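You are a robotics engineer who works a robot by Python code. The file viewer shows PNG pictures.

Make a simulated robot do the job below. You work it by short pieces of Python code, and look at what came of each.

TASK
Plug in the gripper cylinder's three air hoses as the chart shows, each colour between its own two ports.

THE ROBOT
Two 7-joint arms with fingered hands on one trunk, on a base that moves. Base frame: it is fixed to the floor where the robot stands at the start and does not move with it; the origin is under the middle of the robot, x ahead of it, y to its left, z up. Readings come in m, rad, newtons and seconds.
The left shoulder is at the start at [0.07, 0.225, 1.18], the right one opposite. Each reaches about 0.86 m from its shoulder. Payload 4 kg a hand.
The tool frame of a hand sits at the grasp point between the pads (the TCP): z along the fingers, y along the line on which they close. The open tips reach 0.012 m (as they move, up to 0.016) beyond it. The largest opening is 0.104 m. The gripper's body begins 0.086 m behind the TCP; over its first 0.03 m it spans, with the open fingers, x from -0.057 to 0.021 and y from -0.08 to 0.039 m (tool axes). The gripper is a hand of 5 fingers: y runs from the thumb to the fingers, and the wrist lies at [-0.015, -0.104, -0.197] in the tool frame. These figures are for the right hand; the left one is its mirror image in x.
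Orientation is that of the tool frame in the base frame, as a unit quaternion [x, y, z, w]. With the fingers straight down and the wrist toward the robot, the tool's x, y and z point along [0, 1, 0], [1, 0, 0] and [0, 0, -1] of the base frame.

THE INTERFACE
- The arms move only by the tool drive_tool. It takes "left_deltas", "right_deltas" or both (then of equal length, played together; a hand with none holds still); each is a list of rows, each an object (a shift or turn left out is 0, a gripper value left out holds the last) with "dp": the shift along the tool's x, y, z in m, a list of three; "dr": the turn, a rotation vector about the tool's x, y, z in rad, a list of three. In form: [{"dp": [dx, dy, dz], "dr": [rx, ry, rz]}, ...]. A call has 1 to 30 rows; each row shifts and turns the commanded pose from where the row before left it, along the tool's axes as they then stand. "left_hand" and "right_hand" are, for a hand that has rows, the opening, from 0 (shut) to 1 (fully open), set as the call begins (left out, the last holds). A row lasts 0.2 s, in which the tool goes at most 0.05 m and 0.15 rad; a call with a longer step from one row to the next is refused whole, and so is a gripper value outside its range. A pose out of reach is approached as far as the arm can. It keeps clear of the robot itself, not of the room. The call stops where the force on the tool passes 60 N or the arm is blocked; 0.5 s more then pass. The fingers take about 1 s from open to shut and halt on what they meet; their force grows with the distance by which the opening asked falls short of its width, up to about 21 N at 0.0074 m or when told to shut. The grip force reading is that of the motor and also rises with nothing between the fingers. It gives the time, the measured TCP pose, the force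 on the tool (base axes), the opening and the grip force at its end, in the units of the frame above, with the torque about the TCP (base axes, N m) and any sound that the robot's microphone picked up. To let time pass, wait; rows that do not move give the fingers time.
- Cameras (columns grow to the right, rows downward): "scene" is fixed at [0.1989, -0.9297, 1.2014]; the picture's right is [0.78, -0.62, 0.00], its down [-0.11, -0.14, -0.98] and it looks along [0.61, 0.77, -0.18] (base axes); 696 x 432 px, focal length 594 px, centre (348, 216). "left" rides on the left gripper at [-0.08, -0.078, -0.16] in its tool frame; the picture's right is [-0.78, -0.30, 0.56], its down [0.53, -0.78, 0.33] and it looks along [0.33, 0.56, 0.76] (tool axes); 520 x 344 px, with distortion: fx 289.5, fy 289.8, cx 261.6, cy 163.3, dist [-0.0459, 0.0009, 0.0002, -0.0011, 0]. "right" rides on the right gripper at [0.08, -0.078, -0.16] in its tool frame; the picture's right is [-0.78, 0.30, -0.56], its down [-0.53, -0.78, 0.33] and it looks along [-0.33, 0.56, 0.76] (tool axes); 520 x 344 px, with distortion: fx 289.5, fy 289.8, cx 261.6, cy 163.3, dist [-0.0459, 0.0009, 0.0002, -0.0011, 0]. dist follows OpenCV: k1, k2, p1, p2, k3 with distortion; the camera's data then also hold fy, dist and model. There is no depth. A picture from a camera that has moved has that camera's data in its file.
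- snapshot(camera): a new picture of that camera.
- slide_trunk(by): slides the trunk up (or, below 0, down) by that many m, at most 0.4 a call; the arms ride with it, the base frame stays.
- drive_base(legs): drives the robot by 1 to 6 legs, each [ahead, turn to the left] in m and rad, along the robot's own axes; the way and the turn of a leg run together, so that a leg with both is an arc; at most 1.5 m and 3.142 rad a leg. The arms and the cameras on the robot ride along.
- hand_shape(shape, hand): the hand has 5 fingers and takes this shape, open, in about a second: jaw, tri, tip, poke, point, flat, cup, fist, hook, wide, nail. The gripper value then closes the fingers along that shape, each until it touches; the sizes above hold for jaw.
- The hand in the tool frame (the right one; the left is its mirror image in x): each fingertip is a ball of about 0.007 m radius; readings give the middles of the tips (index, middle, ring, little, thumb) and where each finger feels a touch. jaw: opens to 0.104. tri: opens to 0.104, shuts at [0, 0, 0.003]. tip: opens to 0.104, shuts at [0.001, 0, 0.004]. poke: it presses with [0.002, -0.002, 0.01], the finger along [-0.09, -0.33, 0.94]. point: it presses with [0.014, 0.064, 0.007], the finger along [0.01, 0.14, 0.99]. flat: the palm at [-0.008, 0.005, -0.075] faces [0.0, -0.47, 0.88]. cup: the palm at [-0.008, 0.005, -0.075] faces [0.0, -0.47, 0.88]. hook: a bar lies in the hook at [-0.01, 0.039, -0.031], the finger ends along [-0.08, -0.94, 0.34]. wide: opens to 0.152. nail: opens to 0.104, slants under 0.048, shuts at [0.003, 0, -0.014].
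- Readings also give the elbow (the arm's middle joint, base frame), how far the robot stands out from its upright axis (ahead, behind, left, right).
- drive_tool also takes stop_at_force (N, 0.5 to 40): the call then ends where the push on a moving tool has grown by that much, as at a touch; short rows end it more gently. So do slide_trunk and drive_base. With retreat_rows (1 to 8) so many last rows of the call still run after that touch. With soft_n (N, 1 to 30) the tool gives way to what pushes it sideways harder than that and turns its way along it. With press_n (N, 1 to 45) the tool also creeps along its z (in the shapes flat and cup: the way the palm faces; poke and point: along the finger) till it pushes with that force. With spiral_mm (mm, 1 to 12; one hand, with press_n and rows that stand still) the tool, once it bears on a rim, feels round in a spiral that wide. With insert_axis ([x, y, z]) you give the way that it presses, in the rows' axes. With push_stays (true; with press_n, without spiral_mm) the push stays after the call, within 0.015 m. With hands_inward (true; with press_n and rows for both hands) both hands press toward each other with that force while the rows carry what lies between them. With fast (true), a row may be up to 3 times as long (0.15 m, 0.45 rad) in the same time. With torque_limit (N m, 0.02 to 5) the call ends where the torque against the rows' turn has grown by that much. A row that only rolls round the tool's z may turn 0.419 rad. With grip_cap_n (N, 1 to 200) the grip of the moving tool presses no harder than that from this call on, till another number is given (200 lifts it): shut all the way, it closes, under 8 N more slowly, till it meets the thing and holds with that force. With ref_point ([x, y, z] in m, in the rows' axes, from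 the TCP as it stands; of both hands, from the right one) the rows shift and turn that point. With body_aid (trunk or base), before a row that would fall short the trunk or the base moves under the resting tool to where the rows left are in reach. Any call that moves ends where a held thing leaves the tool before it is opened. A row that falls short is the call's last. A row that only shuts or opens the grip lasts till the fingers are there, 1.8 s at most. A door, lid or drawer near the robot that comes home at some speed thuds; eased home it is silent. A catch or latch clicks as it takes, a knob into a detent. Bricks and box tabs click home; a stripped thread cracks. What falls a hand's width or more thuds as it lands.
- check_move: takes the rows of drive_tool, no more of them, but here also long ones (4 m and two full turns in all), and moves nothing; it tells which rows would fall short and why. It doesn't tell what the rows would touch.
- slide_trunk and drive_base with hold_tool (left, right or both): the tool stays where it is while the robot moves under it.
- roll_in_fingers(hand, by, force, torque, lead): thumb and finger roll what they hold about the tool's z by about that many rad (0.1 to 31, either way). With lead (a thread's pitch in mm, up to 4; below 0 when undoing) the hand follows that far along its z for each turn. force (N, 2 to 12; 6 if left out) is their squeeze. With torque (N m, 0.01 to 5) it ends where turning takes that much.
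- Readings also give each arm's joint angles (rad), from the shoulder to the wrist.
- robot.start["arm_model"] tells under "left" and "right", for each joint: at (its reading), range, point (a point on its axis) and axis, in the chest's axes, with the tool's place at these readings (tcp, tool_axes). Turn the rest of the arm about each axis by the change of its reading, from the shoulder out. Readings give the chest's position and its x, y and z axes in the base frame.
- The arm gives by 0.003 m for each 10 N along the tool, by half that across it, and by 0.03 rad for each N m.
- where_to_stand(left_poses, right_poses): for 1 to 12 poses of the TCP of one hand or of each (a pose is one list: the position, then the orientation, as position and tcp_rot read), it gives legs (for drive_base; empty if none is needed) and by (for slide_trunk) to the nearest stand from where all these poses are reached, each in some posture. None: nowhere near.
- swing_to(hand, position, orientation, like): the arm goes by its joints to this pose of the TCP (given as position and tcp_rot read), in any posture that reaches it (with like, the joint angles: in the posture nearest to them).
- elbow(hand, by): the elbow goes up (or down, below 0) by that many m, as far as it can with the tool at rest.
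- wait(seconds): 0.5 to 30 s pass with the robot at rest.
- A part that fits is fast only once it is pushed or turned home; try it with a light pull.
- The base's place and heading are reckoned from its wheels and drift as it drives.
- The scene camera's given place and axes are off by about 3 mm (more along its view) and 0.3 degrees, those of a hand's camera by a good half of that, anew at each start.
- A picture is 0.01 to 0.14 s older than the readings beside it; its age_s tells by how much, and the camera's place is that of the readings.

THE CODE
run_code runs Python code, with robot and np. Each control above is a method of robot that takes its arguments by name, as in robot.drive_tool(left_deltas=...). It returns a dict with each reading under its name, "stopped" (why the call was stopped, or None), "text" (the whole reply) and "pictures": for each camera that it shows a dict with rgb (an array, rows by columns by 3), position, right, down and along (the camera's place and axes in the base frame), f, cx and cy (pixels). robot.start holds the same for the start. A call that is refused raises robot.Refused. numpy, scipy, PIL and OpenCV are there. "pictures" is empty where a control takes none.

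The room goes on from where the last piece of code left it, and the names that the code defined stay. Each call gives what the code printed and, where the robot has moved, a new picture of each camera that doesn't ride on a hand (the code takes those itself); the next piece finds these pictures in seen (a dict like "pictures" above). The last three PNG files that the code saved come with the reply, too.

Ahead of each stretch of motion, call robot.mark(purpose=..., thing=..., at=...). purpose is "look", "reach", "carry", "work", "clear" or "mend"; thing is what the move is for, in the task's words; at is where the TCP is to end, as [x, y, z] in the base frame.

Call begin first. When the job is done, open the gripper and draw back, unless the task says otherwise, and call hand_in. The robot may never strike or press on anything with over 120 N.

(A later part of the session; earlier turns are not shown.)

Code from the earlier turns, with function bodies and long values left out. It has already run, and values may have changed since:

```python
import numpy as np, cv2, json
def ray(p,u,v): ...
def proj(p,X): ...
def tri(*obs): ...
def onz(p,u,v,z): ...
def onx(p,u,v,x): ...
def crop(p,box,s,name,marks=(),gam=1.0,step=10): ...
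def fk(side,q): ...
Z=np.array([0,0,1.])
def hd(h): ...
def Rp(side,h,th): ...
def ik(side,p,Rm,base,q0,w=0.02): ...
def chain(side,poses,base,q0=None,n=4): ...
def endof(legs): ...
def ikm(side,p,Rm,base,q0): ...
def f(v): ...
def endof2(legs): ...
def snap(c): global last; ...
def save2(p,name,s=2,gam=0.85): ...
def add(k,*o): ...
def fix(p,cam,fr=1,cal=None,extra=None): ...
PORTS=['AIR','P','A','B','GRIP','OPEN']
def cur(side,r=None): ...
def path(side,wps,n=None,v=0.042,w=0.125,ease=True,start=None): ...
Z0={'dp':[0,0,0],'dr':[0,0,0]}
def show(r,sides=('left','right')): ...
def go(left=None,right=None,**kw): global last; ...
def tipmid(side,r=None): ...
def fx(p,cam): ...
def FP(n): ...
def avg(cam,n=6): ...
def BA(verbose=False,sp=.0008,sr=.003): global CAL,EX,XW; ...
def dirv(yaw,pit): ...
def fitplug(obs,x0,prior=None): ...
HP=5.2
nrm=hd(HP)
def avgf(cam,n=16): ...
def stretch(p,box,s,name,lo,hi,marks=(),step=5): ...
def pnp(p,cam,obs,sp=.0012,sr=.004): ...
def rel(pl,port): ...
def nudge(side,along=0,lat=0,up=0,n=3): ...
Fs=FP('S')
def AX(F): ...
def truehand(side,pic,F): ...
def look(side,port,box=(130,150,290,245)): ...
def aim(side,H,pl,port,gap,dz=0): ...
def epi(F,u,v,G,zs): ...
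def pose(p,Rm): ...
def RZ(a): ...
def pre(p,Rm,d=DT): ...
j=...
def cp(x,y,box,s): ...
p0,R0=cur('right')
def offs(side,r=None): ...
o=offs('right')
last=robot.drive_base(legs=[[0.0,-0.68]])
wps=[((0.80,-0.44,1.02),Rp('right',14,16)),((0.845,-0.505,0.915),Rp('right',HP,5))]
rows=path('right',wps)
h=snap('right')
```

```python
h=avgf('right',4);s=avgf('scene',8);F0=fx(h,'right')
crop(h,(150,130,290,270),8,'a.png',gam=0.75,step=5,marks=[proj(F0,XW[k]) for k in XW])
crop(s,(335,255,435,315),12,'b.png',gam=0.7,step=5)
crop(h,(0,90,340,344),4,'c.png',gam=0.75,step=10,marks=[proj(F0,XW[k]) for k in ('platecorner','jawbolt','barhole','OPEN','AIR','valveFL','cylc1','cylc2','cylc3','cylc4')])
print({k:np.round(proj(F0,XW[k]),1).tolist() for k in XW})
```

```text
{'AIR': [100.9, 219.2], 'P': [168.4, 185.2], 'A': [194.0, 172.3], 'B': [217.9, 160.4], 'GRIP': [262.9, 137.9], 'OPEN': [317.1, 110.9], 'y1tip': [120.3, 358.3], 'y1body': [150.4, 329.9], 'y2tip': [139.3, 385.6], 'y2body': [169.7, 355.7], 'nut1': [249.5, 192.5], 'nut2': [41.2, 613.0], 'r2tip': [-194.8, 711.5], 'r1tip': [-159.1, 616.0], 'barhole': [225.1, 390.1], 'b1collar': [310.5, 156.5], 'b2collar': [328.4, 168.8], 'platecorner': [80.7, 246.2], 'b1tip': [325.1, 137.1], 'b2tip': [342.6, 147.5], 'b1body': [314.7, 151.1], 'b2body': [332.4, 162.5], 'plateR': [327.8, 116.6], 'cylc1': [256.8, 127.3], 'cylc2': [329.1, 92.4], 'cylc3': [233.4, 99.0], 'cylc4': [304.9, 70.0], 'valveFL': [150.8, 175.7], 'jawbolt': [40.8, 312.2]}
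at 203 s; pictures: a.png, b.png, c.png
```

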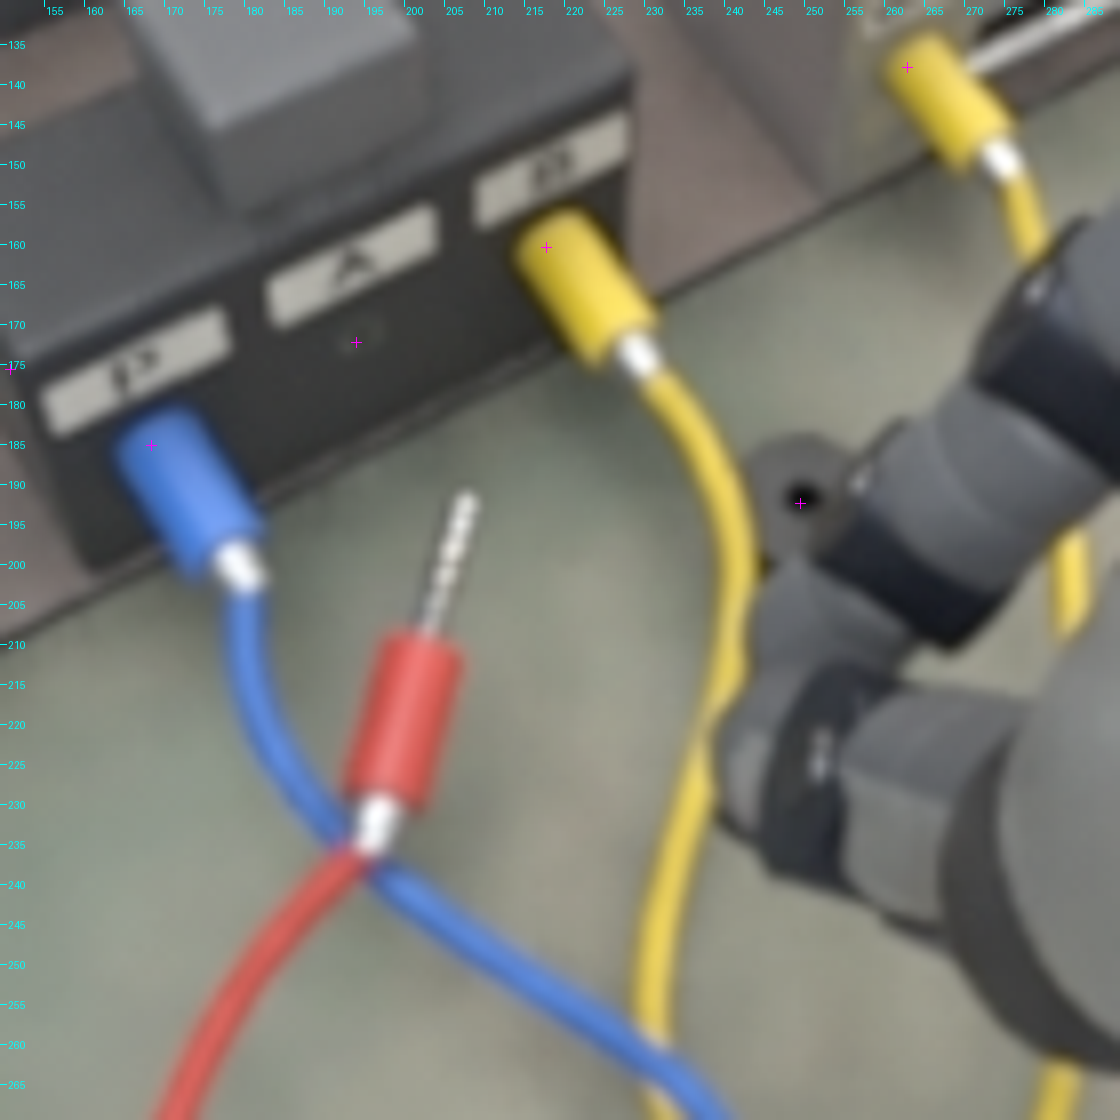

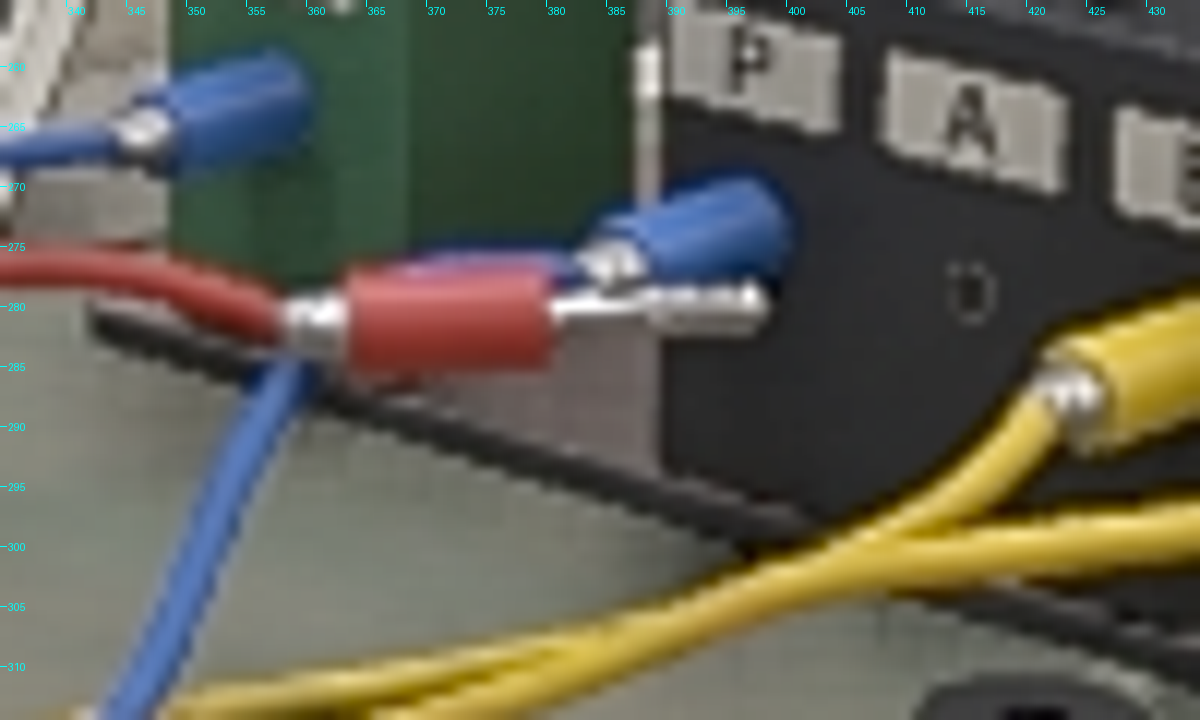

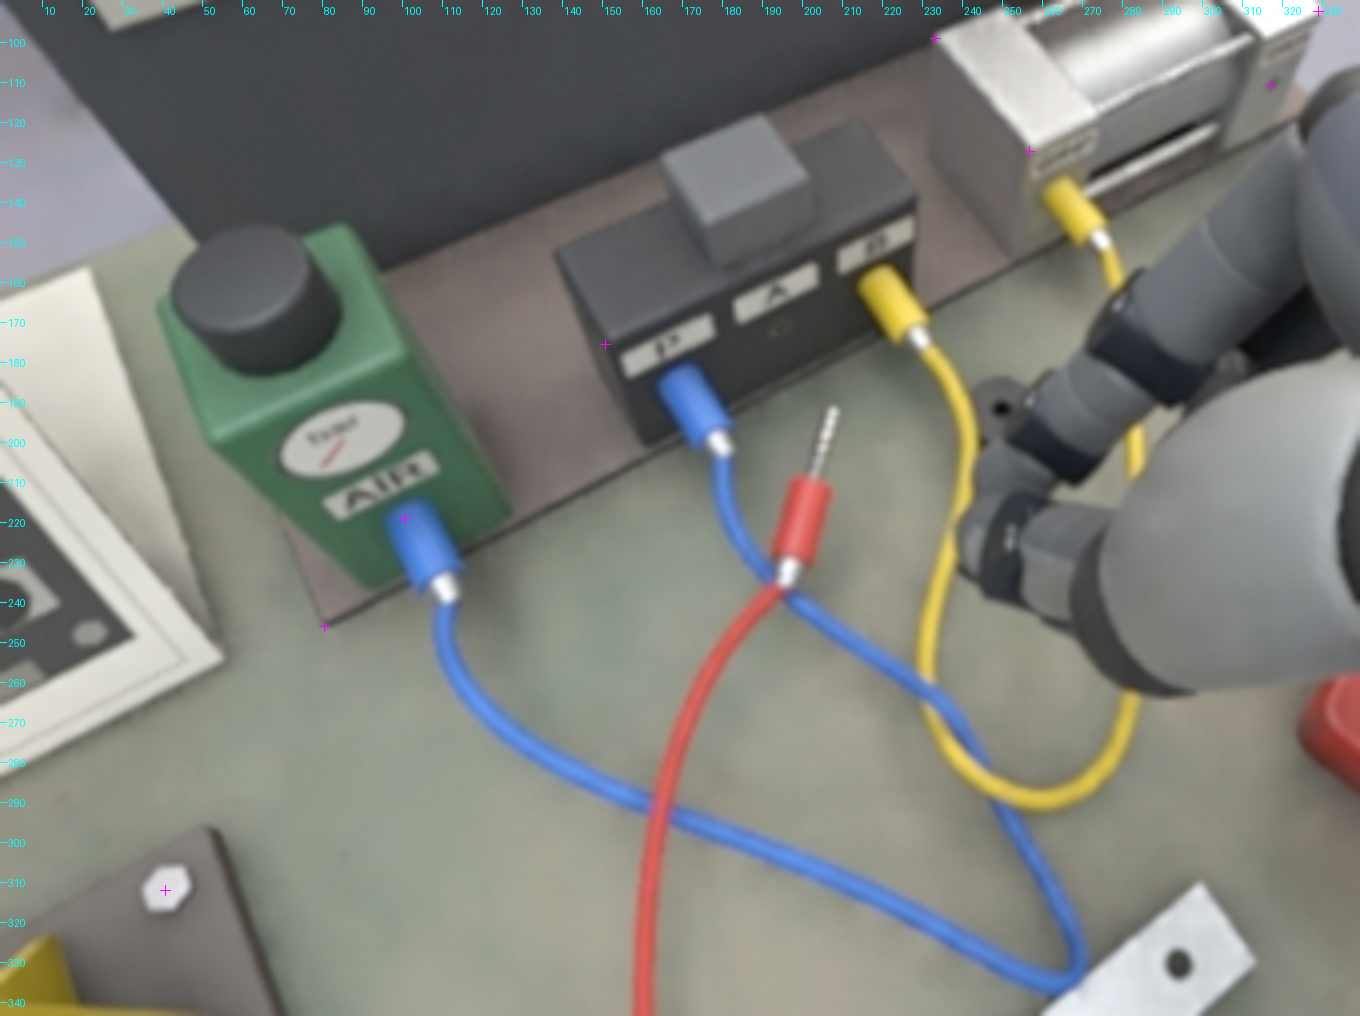

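```python
ba=(150,130,290,270);bb=(335,255,435,315)
F=pnp(h,'right',[('A',194.5,171.3,.5),('OPEN',317.8,110.0,.6),('jawbolt',41.1,311.5,.5),('platecorner',80.8,245.8,.7),('B',218.5,159.6,.8),('P',168.8,184.5,.8)],sp=.003,sr=.006)
pl=fitplug([(F,0,*cp(470,488,ba,8),.8,.4),(F,0.030,*cp(424,648,ba,8),1.2,.3),(F,0.058,*cp(384,798,ba,8),1.,.3),(Fs,0,*cp(768,308,bb,12),.4,.3),(Fs,0.030,*cp(553,317,bb,12),.4,.3),(Fs,0.058,*cp(348,322,bb,12),.4,.3)],[0.86,-0.24,0.9,-30,0])
d=dirv(pl[3],pl[4]);print('pinch',pl[:3]-0.0485*d,pl[:3]-0.044*d,'collar end',pl[:3]-0.067*d)
# hoses: match hand-picture points with scene curves
def ray(F,u,v):
    a=onz(F,u,v,0.85);b=onz(F,u,v,0.93);return a,b
def hose(F,pts,curve):
    curve=np.array(curve,float);t=np.linspace(0,len(curve)-1,400);cv=np.c_[np.interp(t,range(len(curve)),curve[:,0]),np.interp(t,range(len(curve)),curve[:,1])]
    for u,v in pts:
        best=min(((np.linalg.norm(cv-proj(Fs,onz(F,u,v,z)),axis=1).min(),z) for z in np.arange(0.853,0.93,0.001)))
        print((u,v),np.round(onz(F,u,v,best[1]),3),round(best[0],1))
print('blue');hose(F,[(180,212),(184,225),(190,232),(200,240),(215,252),(231,262)],[(383,276.5),(370,277),(362,280),(357.5,286),(352,297),(347,310),(343,316),(335,320)])
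print('yellow B');hose(F,[(236,182),(241,193),(241,208),(237,225),(232,245),(231,262)],[(421,288),(416,294),(408,298.5),(395,303),(380,308),(365,310),(345,312),(335,314)])
print('red');hose(F,[(190,239),(178,254),(169,273),(164,293),(161,330)],[(357,281),(350,278),(343,277),(330,277),(315,281),(300,286),(280,292),(260,300),(240,308)])
```

```text
pnp [-0.0006  0.0008  0.0011 -0.0013 -0.0007  0.0001] res [-0.   0.4 -0.1  0.  -0.   0.1  0.3 -0.4 -0.2 -0.   0.  -0.2]
tip [ 0.8638 -0.2423  0.9061] yaw -39.4 pitch 2.3 res [-0.7  0.2  0.2 -0.4 -0.3  0.2  0.1 -0.1 -0.2  0.4  0.5 -0.2]
pinch [ 0.8263 -0.2116  0.9041] [ 0.8298 -0.2145  0.9043] collar end [ 0.812  -0.1999  0.9034]
blue
Traceback (most recent call last):
  File "code123", line 7, in ray
    a=onz(F,u,v,0.85);b=onz(F,u,v,0.93);return a,b
  File "code2", line 28, in onz
    o,d=ray(p,u,v);return o+d*(z-o[2])/d[2]
        ~~~^^^^^^^
  File "code123", line 7, in ray
    a=onz(F,u,v,0.85);b=onz(F,u,v,0.93);return a,b
  File "code2", line 28, in onz
    o,d=ray(p,u,v);return o+d*(z-o[2])/d[2]
        ~~~^^^^^^^
RecursionError: maximum recursion depth exceeded
at 203 s; pictures: none, as the robot has not moved
```

```python
import linecache,re
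src=None
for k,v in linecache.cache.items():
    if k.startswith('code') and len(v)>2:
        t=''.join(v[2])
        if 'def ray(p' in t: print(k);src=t
i=src.index('def ray(p');j=src.index('\ndef ',i+5);print(src[i:j]);exec(src[i:j])
print('blue');hose(F,[(180,212),(184,225),(190,232),(200,240),(215,252),(231,262)],[(383,276.5),(370,277),(362,280),(357.5,286),(352,297),(347,310),(343,316),(335,320)])
print('yellow B');hose(F,[(236,182),(241,193),(241,208),(237,225),(232,245),(231,262)],[(421,288),(416,294),(408,298.5),(395,303),(380,308),(365,310),(345,312),(335,314)])
print('red');hose(F,[(190,239),(178,254),(169,273),(164,293),(161,330)],[(357,281),(350,278),(343,277),(330,277),(315,281),(300,286),(280,292),(260,300),(240,308)])
```

```text
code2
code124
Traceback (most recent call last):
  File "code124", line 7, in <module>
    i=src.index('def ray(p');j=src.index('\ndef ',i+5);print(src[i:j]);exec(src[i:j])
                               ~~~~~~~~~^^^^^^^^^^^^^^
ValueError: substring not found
at 203 s; pictures: none, as the robot has not moved
```

```python
src=''.join(linecache.cache['code2'][2])
i=src.index('def ra'+'y(p');j=src.index('\ndef ',i+5);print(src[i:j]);exec(src[i:j])
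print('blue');hose(F,[(180,212),(184,225),(190,232),(200,240),(215,252),(231,262)],[(383,276.5),(370,277),(362,280),(357.5,286),(352,297),(347,310),(343,316),(335,320)])
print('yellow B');hose(F,[(236,182),(241,193),(241,208),(237,225),(232,245),(231,262)],[(421,288),(416,294),(408,298.5),(395,303),(380,308),(365,310),(345,312),(335,314)])
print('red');hose(F,[(190,239),(178,254),(169,273),(164,293),(161,330)],[(357,281),(350,278),(343,277),(330,277),(315,281),(300,286),(280,292),(260,300),(240,308)])
print(proj(F,onz(F,41.1,311.5,0.87)),proj(F,onz(F,500,20,0.87)))
```

```text
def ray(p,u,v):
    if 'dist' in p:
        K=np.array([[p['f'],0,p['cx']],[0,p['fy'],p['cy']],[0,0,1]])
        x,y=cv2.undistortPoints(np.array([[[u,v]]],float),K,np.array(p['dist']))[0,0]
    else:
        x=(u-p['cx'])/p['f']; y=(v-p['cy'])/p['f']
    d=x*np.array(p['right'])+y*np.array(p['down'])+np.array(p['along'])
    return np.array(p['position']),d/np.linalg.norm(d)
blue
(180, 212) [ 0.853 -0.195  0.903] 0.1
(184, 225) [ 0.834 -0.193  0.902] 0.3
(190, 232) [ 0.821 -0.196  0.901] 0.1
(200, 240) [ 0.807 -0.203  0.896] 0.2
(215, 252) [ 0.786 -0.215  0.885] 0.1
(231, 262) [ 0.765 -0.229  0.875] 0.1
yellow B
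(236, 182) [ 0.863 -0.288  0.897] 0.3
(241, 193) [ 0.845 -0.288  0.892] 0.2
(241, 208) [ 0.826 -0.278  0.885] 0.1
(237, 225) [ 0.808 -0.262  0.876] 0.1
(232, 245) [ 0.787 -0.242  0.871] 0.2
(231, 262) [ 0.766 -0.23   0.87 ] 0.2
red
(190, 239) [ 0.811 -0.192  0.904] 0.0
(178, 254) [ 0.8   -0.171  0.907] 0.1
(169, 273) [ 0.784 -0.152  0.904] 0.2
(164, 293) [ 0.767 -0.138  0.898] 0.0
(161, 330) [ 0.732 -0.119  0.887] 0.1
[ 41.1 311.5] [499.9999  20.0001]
at 203 s; pictures: none, as the robot has not moved
```

```python
plr=pl.copy();d=dirv(pl[3],pl[4]);Rg=Rp('right',-42,17)
pin=pl[:3]-0.041*d;pg=pin-Rg@np.array([0.001,0.0,0.001])-0.001*hd(48)
pp=pg+[0,0,0.028]
rows=path('right',[((0.80,-0.215,1.0),Rp('right',-20,20)),(pp,Rg)])
c=robot.check_move(right_deltas=rows+path('right',[(pg,Rg)],start=(pp,Rg)))['text'];print(len(rows),c[:200],pg)
if c.startswith('every'):
    robot.mark(purpose="mend",thing="red hose's dropped plug",at=list(map(float,pg)))
    r=go(right=rows,right_hand=0.19,grip_cap_n=11)
    h=avgf('right',4);F0=fx(h,'right');s=avgf('scene',8)
    crop(h,(0,0,520,344),2,'a.png',gam=0.75,step=20,marks=[proj(F0,XW[k]) for k in PORTS])
    crop(h,(130,130,290,270),7,'b.png',gam=0.75,step=5,marks=[proj(F0,pl[:3]-t*d) for t in (0,.03,.058)])
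    crop(s,(335,235,435,305),12,'c.png',gam=0.7,step=5)
```

```text
14 every row is in reach
right fingertips at the last pose, as now bent (base frame): [[0.83, -0.22, 0.902], [0.815, -0.195, 0.956], [0.804, -0.182, 0.958], [0.795, -0.173, 0.96], [0.836, -0.21, 0.903]] [ 0.8305 -0.2163  0.9051]
t 206.6 stopped None
right p [0.8276, -0.2144, 0.934] F [-0.6, 0.2, 0.9] T [0.0, 0.01, -0.01] open 0.0184 grip 0.0 
  q [1.466, 0.152, -2.054, 0.864, -1.361, 1.829, 0.412] tips [0.0004, 0.0169, 0.0038] [-0.0005, -0.0184, 0.0026]
  >> right joints allow a turn about the tool's z of: [2.443, -3.491]
at 207 s; pictures: scene, a.png, b.png, c.png
```

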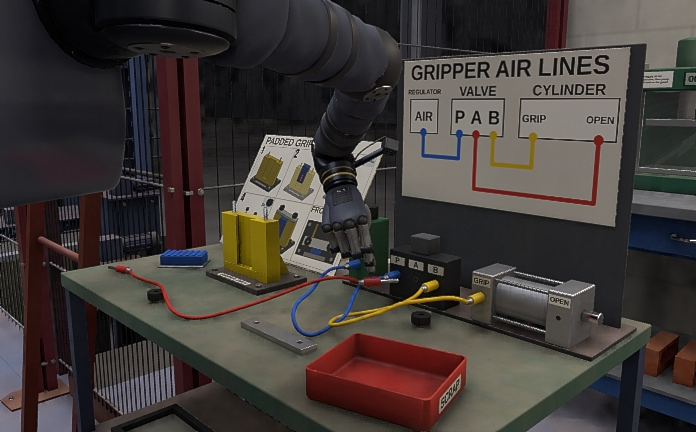

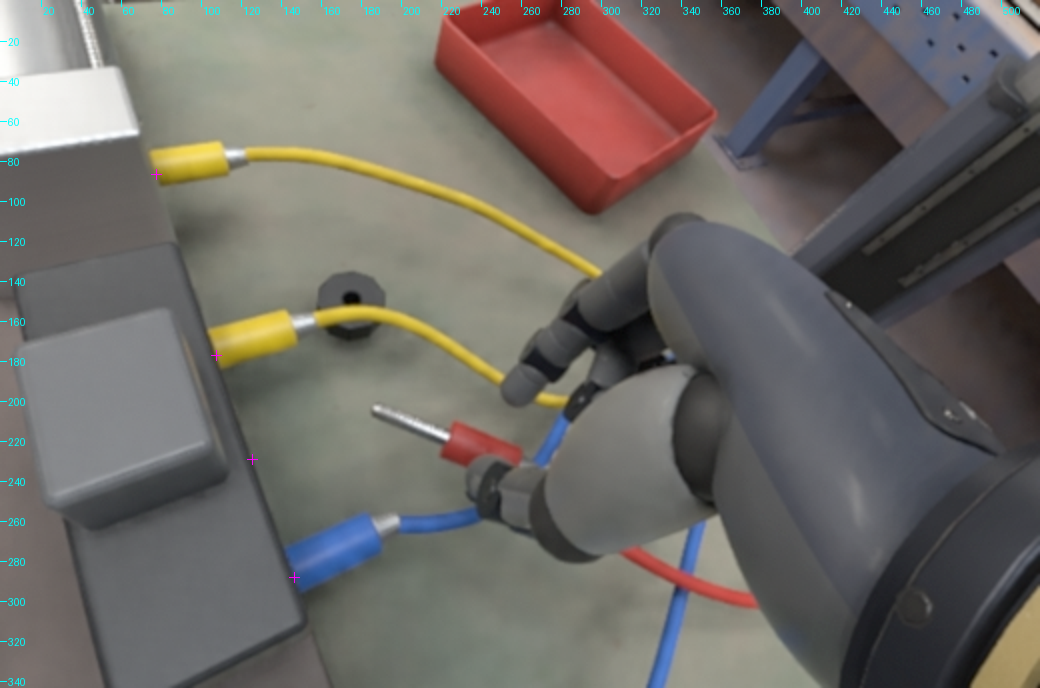

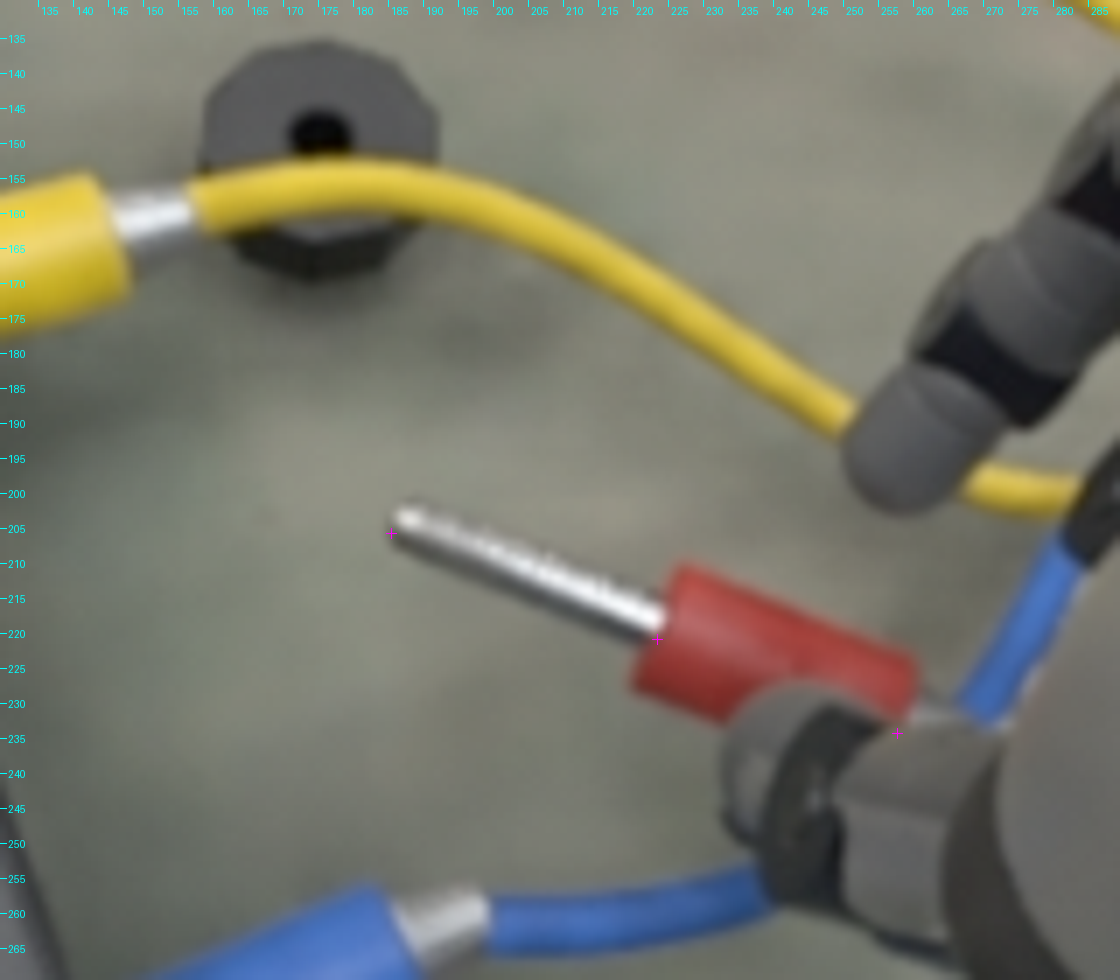

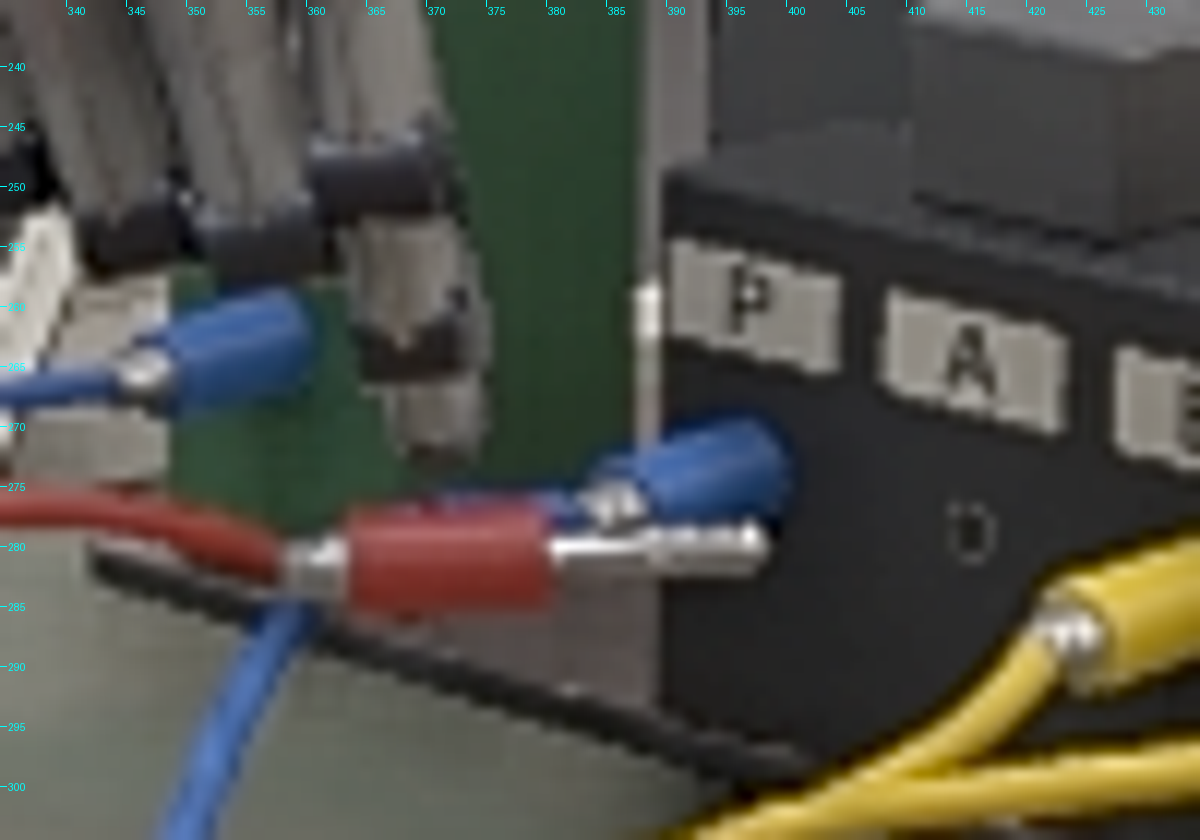

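```python
bb=(130,130,290,270)
obs=[(plr[:3],*cp(392,520,bb,7),.7),(plr[:3]-0.03*d,*cp(655,622,bb,7),.5),(XW['B']-0.028*nrm,*cp(113,235,bb,7),.7),(XW['P']-0.028*nrm,*cp(400,935,bb,7),.8),(XW['GRIP']-0.028*nrm,112.5,78.3,1.),('nut1',*cp(320,135,bb,7),1.)]
F=pnp(h,'right',obs,sp=.003,sr=.005)
H=truehand('right',h,F);print(H[0],cur('right')[0])
tips=np.array(last['right_fingertips'])[[0,4]];tw=H[0]+tips@H[1].T;print(tw)
for t in tw: print('tip vs plug: behind %.1f left %.1f up %.1f'%((plr[:3]-t)@d*1e3,(t-plr[:3])@hd(plr[3]+90)*1e3,(t[2]-0.9043)*1e3), proj(Fs,t))
```

```text
pnp [ 0.0003  0.0014 -0.0011 -0.0025  0.0016 -0.0021] res [-0.8 -1.5 -0.6 -1.   0.5  0.1  0.8  2.6  0.3  0.6  0.5  0.1]
[ 0.828  -0.2121  0.9343] [ 0.8276 -0.2144  0.934 ]
[[ 0.8179 -0.2257  0.9307]
 [ 0.8404 -0.1986  0.9318]]
tip vs plug: behind 45.0 left -16.3 up 26.4 [371.2859 268.4912]
tip vs plug: behind 44.7 left 19.0 up 27.5 [370.8379 262.1216]
at 207 s; pictures: none, as the robot has not moved
```

```python
p0,R0=cur('right');lf=hd(plr[3]+90);fw=hd(plr[3])
pA=p0+0.004*fw-0.0028*lf-0.010*Z;pB=pA-0.019*Z;pC=pB-0.0062*fw
rows=path('right',[(pA,None),(pB,None)],n=4)+path('right',[(pC,None)],start=(pB,R0),n=1,ease=False)
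r=go(right=rows)
h=avgf('right',3);F0=fx(h,'right');s=avgf('scene',6)
crop(h,(130,130,290,270),7,'b.png',gam=0.75,step=5)
crop(s,(335,245,435,305),12,'c.png',gam=0.7,step=5)
```

```text
t 208.0 stopped None
right p [0.8275, -0.2168, 0.9034] F [1.9, -1.1, 0.1] T [0.01, 0.01, -0.01] open 0.0185 grip 0.1 
  q [1.407, 0.126, -2.065, 0.799, -1.381, 1.792, 0.391] tips [0.0004, 0.0169, 0.0038] [0.0024, -0.0184, 0.0031]
  >> right joints allow a turn about the tool's z of: [2.443, -3.665]
at 208 s; pictures: scene, b.png, c.png
```

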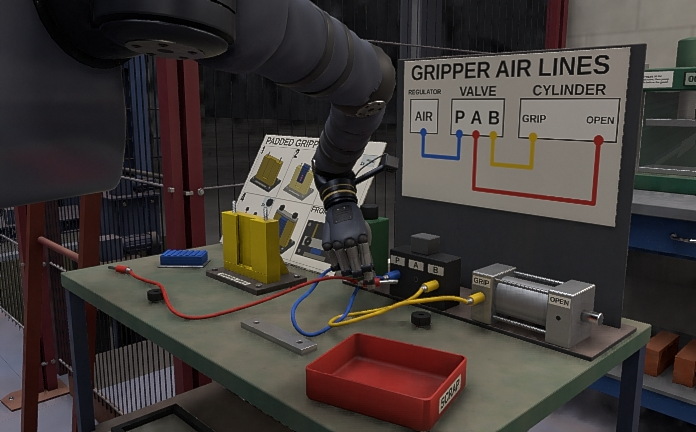

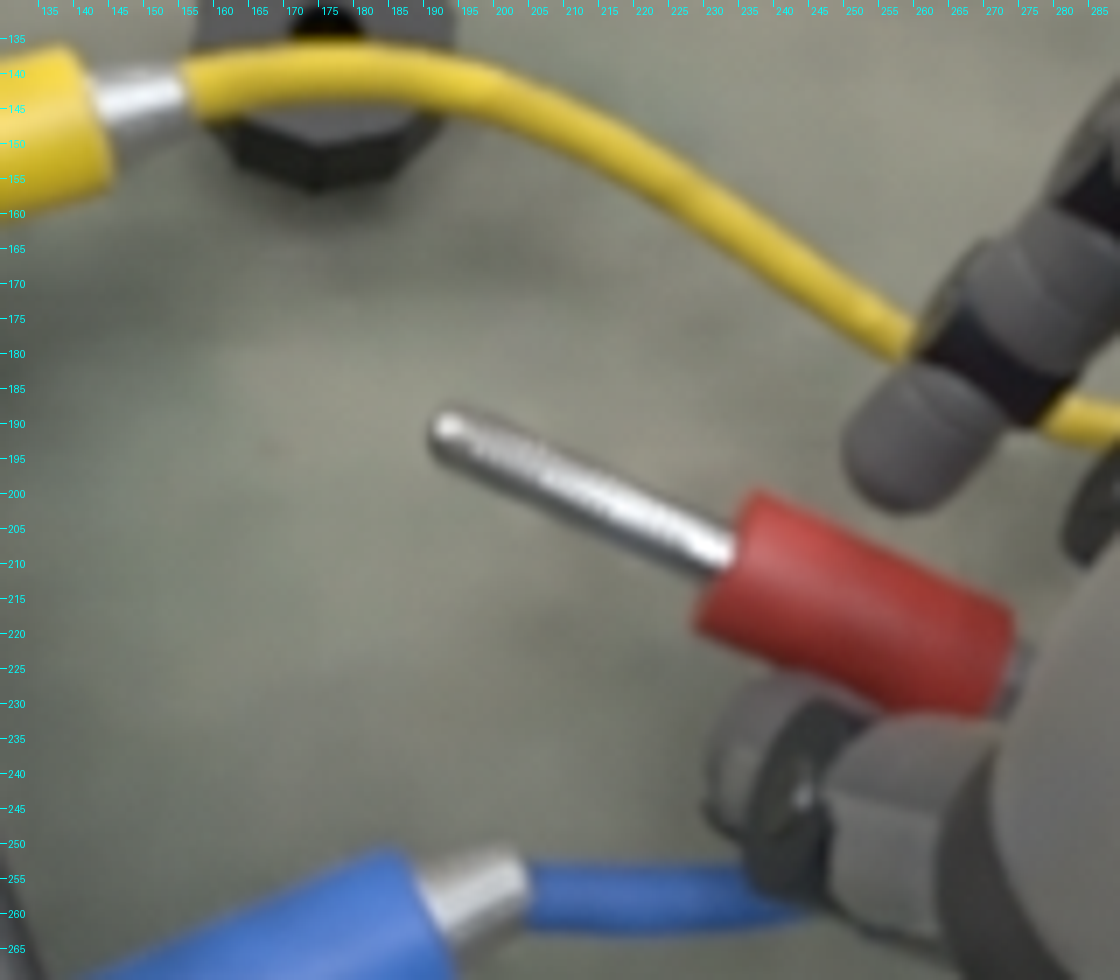

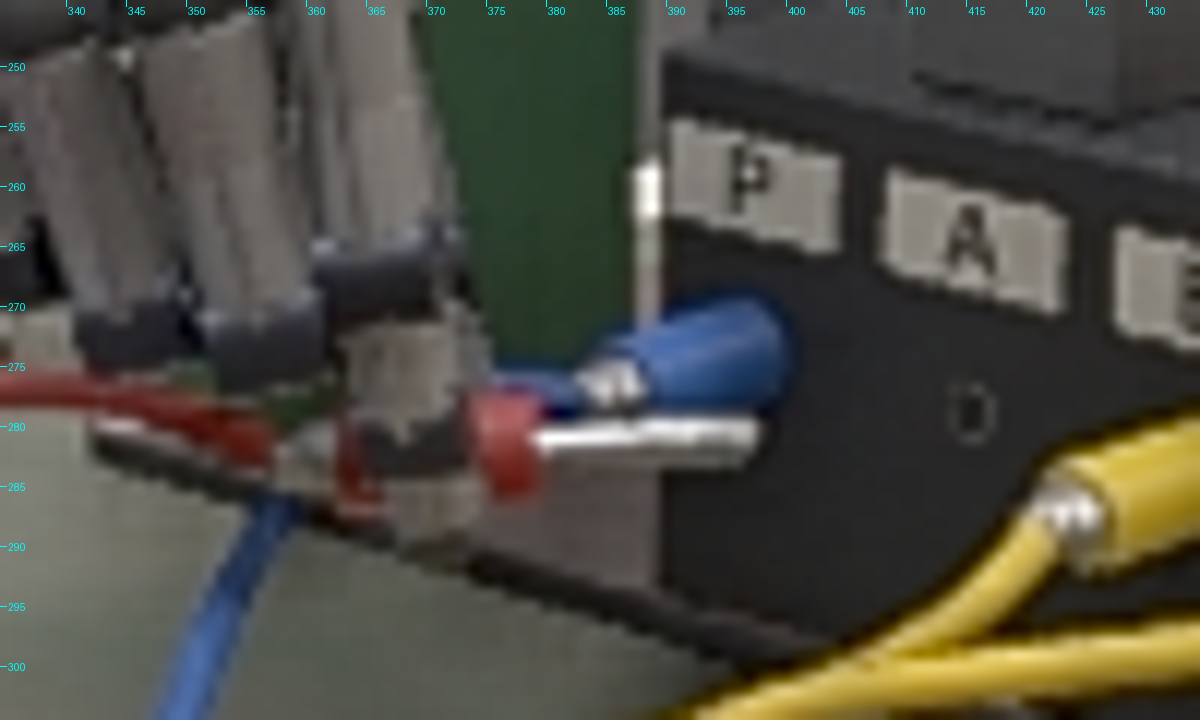

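```python
p0,R0=cur('right')
r=go(right=path('right',[(p0-0.002*fw,None)],n=2,ease=False)+[Z0]*2,right_hand=0.0,grip_cap_n=12);print(offs('right'))
h=avgf('right',3);s=avgf('scene',6)
crop(h,(130,130,290,270),7,'b.png',gam=0.75,step=5)
crop(s,(335,245,435,305),12,'c.png',gam=0.7,step=5)
```

```text
t 209.3 stopped None
right p [0.8256, -0.2139, 0.9054] F [-0.3, 0.3, -0.5] T [0.0, -0.02, -0.04] open 0.0073 grip 11.9 
  q [1.408, 0.124, -2.063, 0.805, -1.379, 1.794, 0.394] tips [0.0013, 0.0118, 0.0031] [0.0006, -0.0119, 0.0032]
  >> left_mean force: [-0.19, 0.2, 0.08]
  >> right_mean force: [0.27, -0.14, -0.39]
  >> right_touch: [[0.0006, 0.0073, 0.0027], -, -, -, [-0.0003, -0.0071, 0.0031]]
  >> right joints allow a turn about the tool's z of: [2.443, -3.665]
-0.2500000000000002
at 209 s; pictures: scene, b.png, c.png
```

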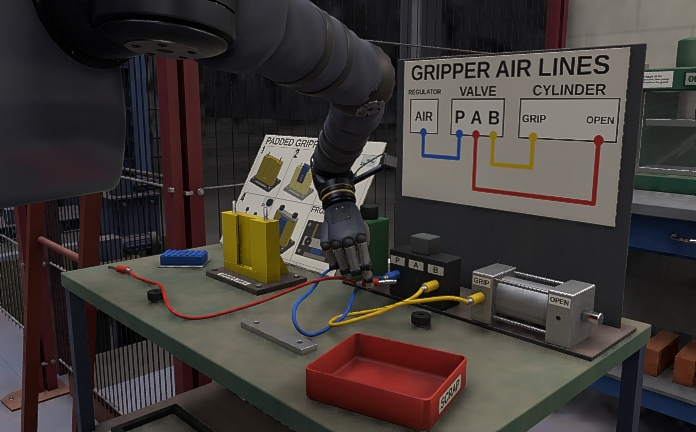

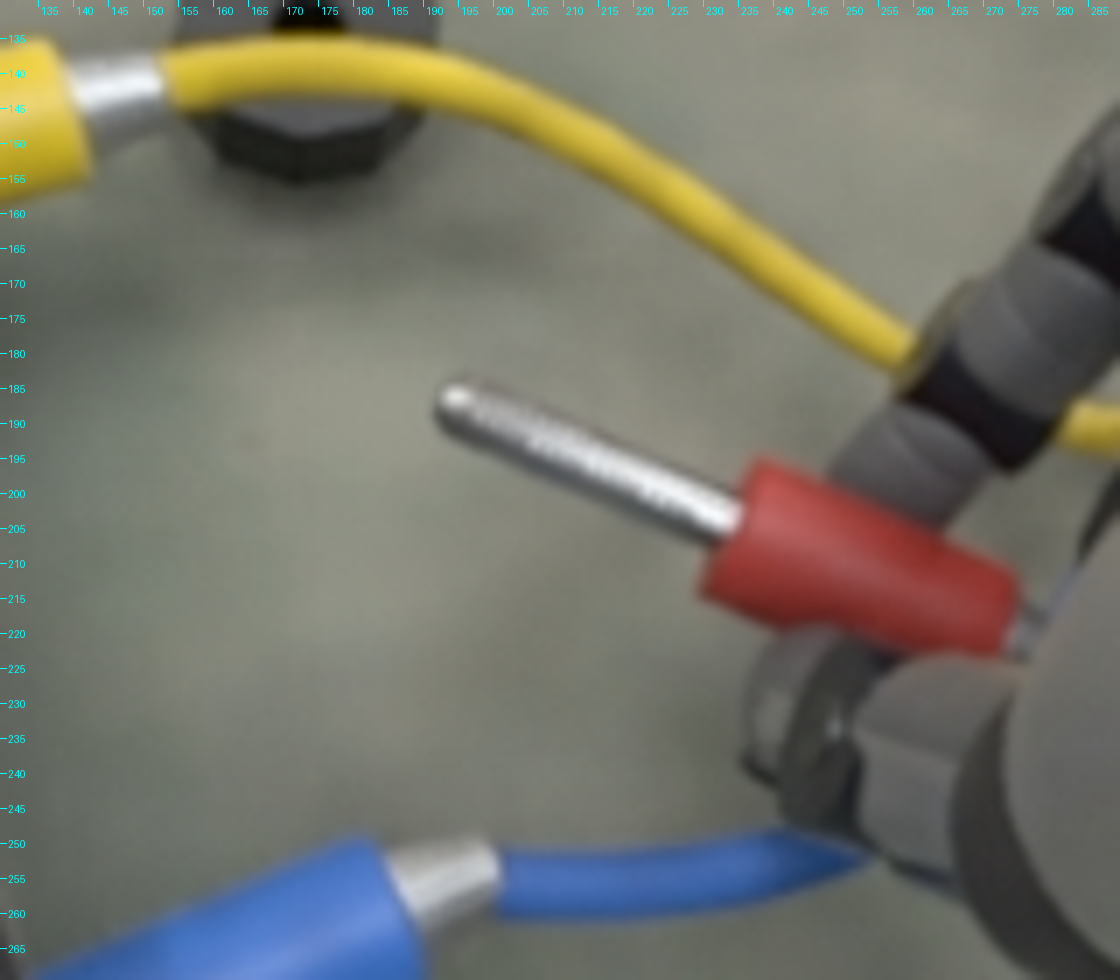

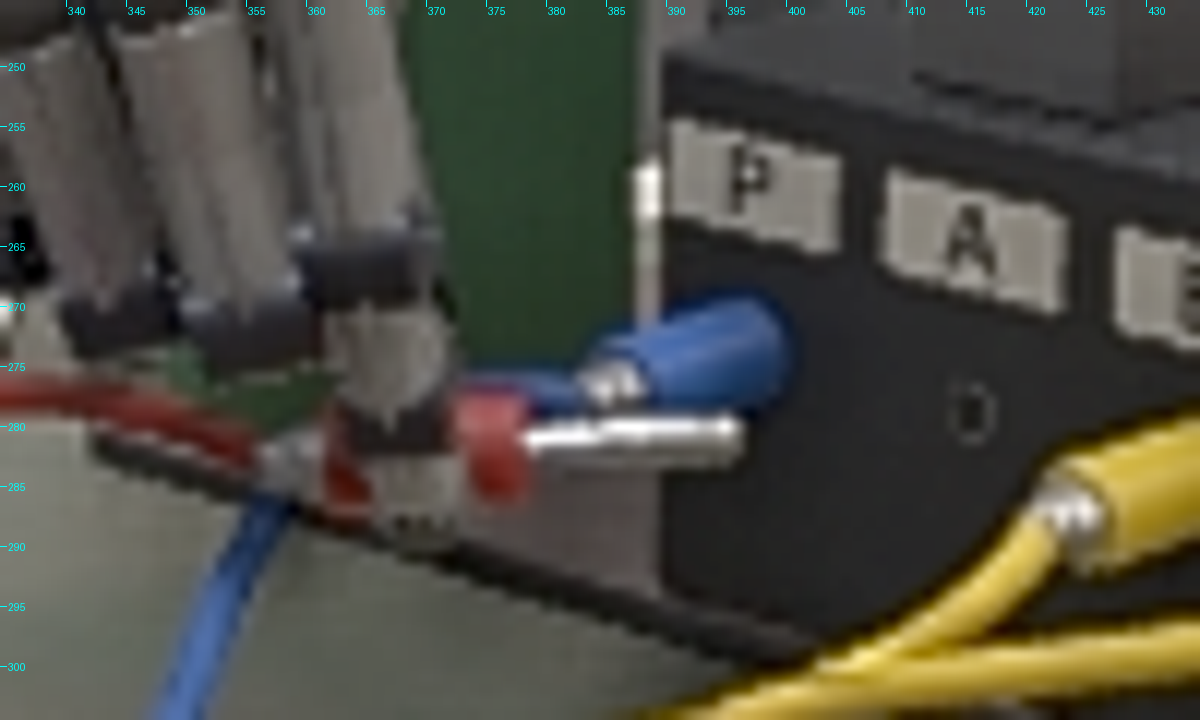

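```python
p0,R0=cur('right')
r=go(right=[Z0]+path('right',[(p0-0.0035*fw-0.003*Z-0.001*lf,None)],n=2,ease=False),right_hand=0.15)
r=go(right=[Z0]*3,right_hand=0.0,grip_cap_n=12);print(offs('right'))
h=avgf('right',2);s=avgf('scene',4)
crop(h,(130,130,290,270),7,'b.png',gam=0.75,step=5)
crop(s,(335,245,435,305),12,'c.png',gam=0.7,step=5)
```

```text
t 210.8 stopped None
right p [0.8222, -0.2128, 0.9021] F [1.5, -1.1, 1.3] T [0.01, -0.01, -0.04] open 0.0171 grip 0.0 
  q [1.403, 0.119, -2.063, 0.803, -1.379, 1.791, 0.401] tips [0.0007, 0.0154, 0.0039] [0.0012, -0.0169, 0.0031]
  >> right joints allow a turn about the tool's z of: [2.443, -3.665]
t 212.3 stopped None
right p [0.8219, -0.2125, 0.902] F [0.4, 0.2, 0.8] T [0.01, -0.03, -0.02] open 0.0069 grip 11.9 
  q [1.403, 0.119, -2.063, 0.803, -1.379, 1.791, 0.401] tips [0.003, 0.0114, 0.0056] [0.0, -0.0117, 0.0028]
  >> left_mean force: [0.02, -0.03, -0.06]
  >> right_mean force: [0.67, -0.75, 0.44]
  >> right_touch: [[0.0025, 0.0081, 0.0053], -, -, -, [0.0009, -0.0072, 0.004]]
  >> right joints allow a turn about the tool's z of: [2.443, -3.665]
0.4499999999999999
at 212 s; pictures: scene, b.png, c.png
```

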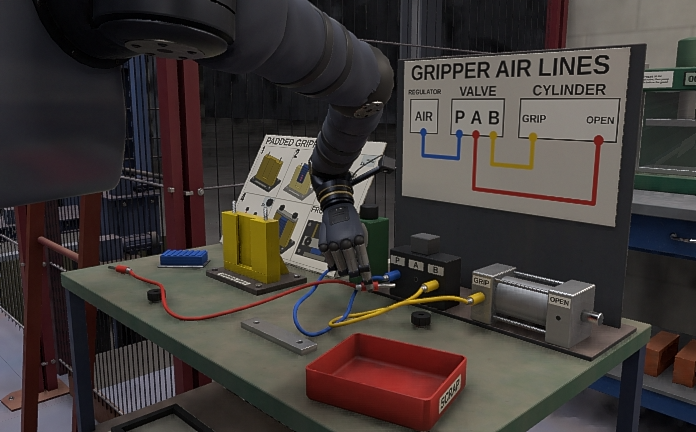

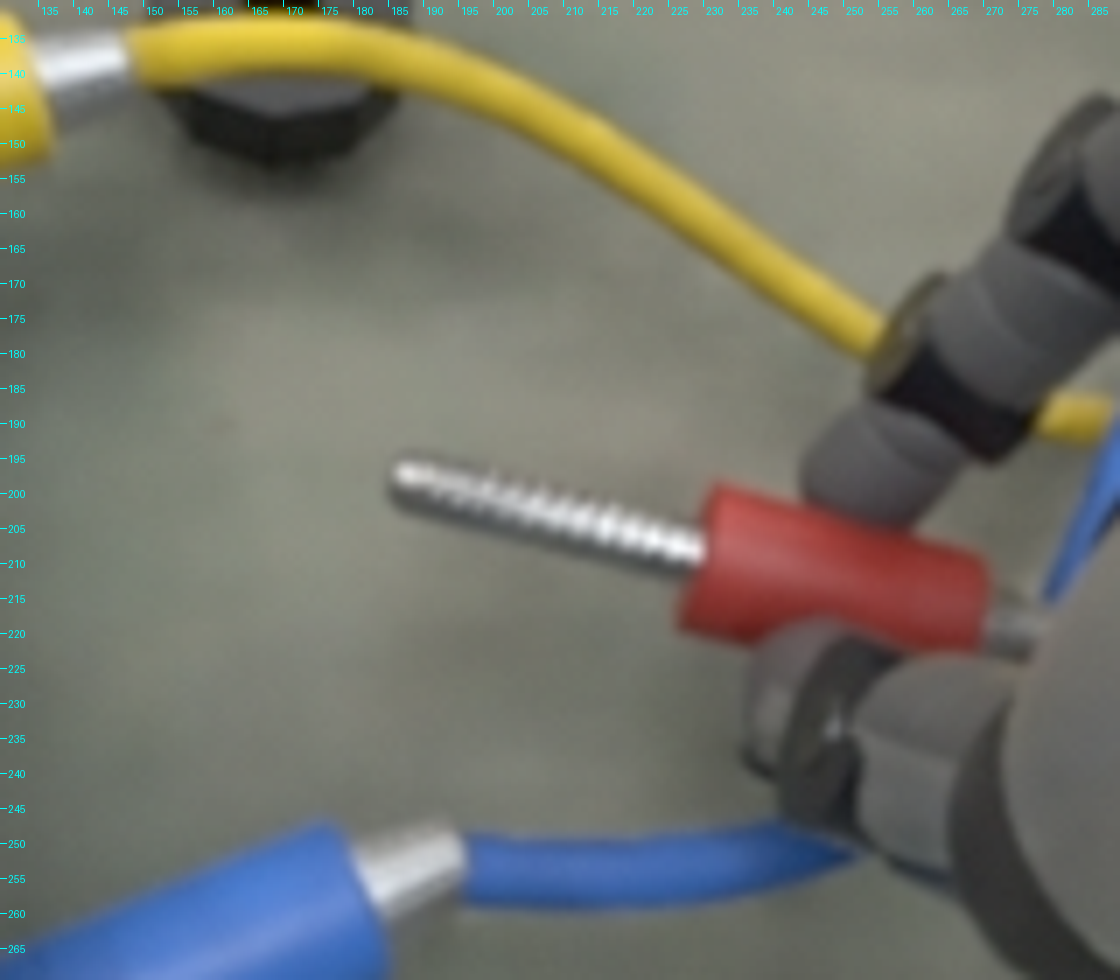

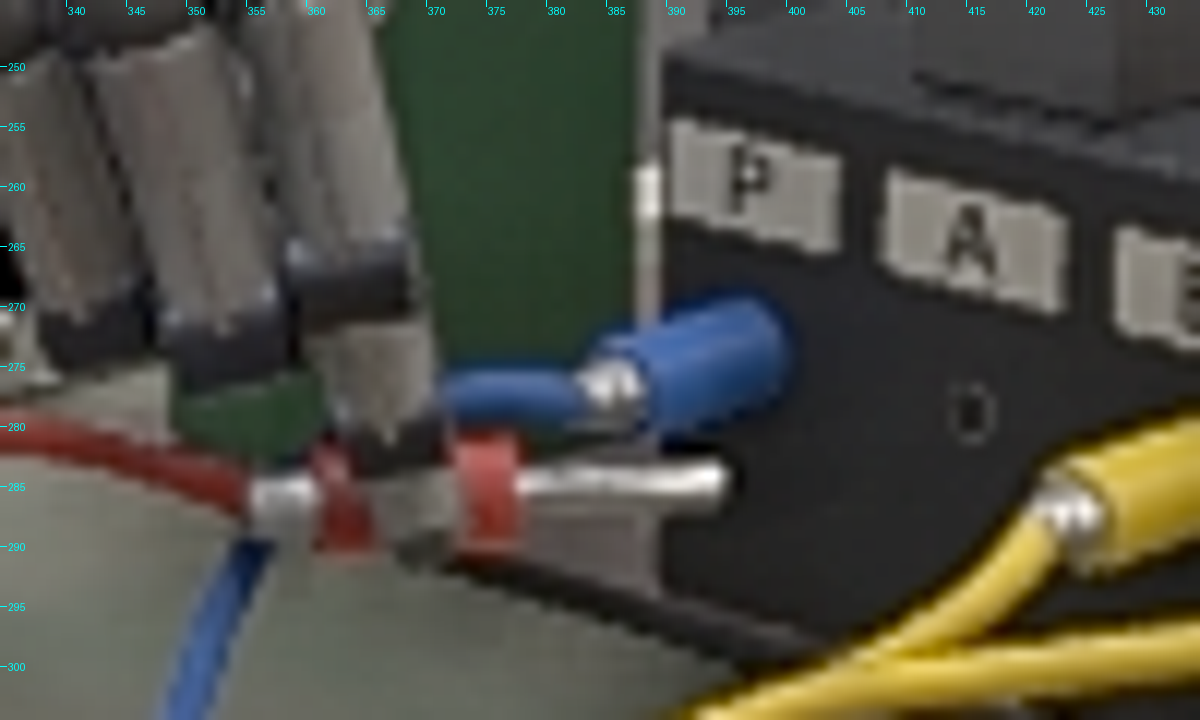

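```python
p0,R0=cur('right')
r=go(right=path('right',[(p0+0.004*fw-0.006*lf-0.003*Z,None)],n=2,ease=False))
p0,R0=cur('right')
r=go(right=path('right',[(p0-0.003*lf,None)],n=2,ease=False),right_hand=0.145)
h=avgf('right',3);s=avgf('scene',6)
crop(h,(130,130,290,270),7,'b.png',gam=0.75,step=5)
crop(s,(335,245,435,305),12,'c.png',gam=0.7,step=5)
```

```text
t 213.1 stopped None
right p [0.8209, -0.2196, 0.9003] F [0.2, -0.9, 0.3] T [-0.01, -0.04, -0.02] open 0.0069 grip 12.1 
  q [1.407, 0.143, -2.065, 0.843, -1.382, 1.78, 0.417] tips [0.0025, 0.0112, 0.0049] [0.0, -0.0117, 0.0028]
  >> right_touch: [[0.0019, 0.007, 0.0049], -, -, -, [0.0011, -0.0064, 0.0038]]
  >> right joints allow a turn about the tool's z of: [2.443, -3.665]
t 214.0 stopped None
right p [0.8183, -0.2227, 0.8987] F [0.3, -0.8, -1.5] T [-0.04, 0.01, 0.04] open 0.0112 grip 0.0 
  q [1.41, 0.157, -2.065, 0.871, -1.382, 1.775, 0.429] tips [0.0029, 0.0142, 0.0041] [0.0, -0.0144, 0.0034]
  >> right joints allow a turn about the tool's z of: [2.443, -3.665]
at 214 s; pictures: scene, b.png, c.png
```

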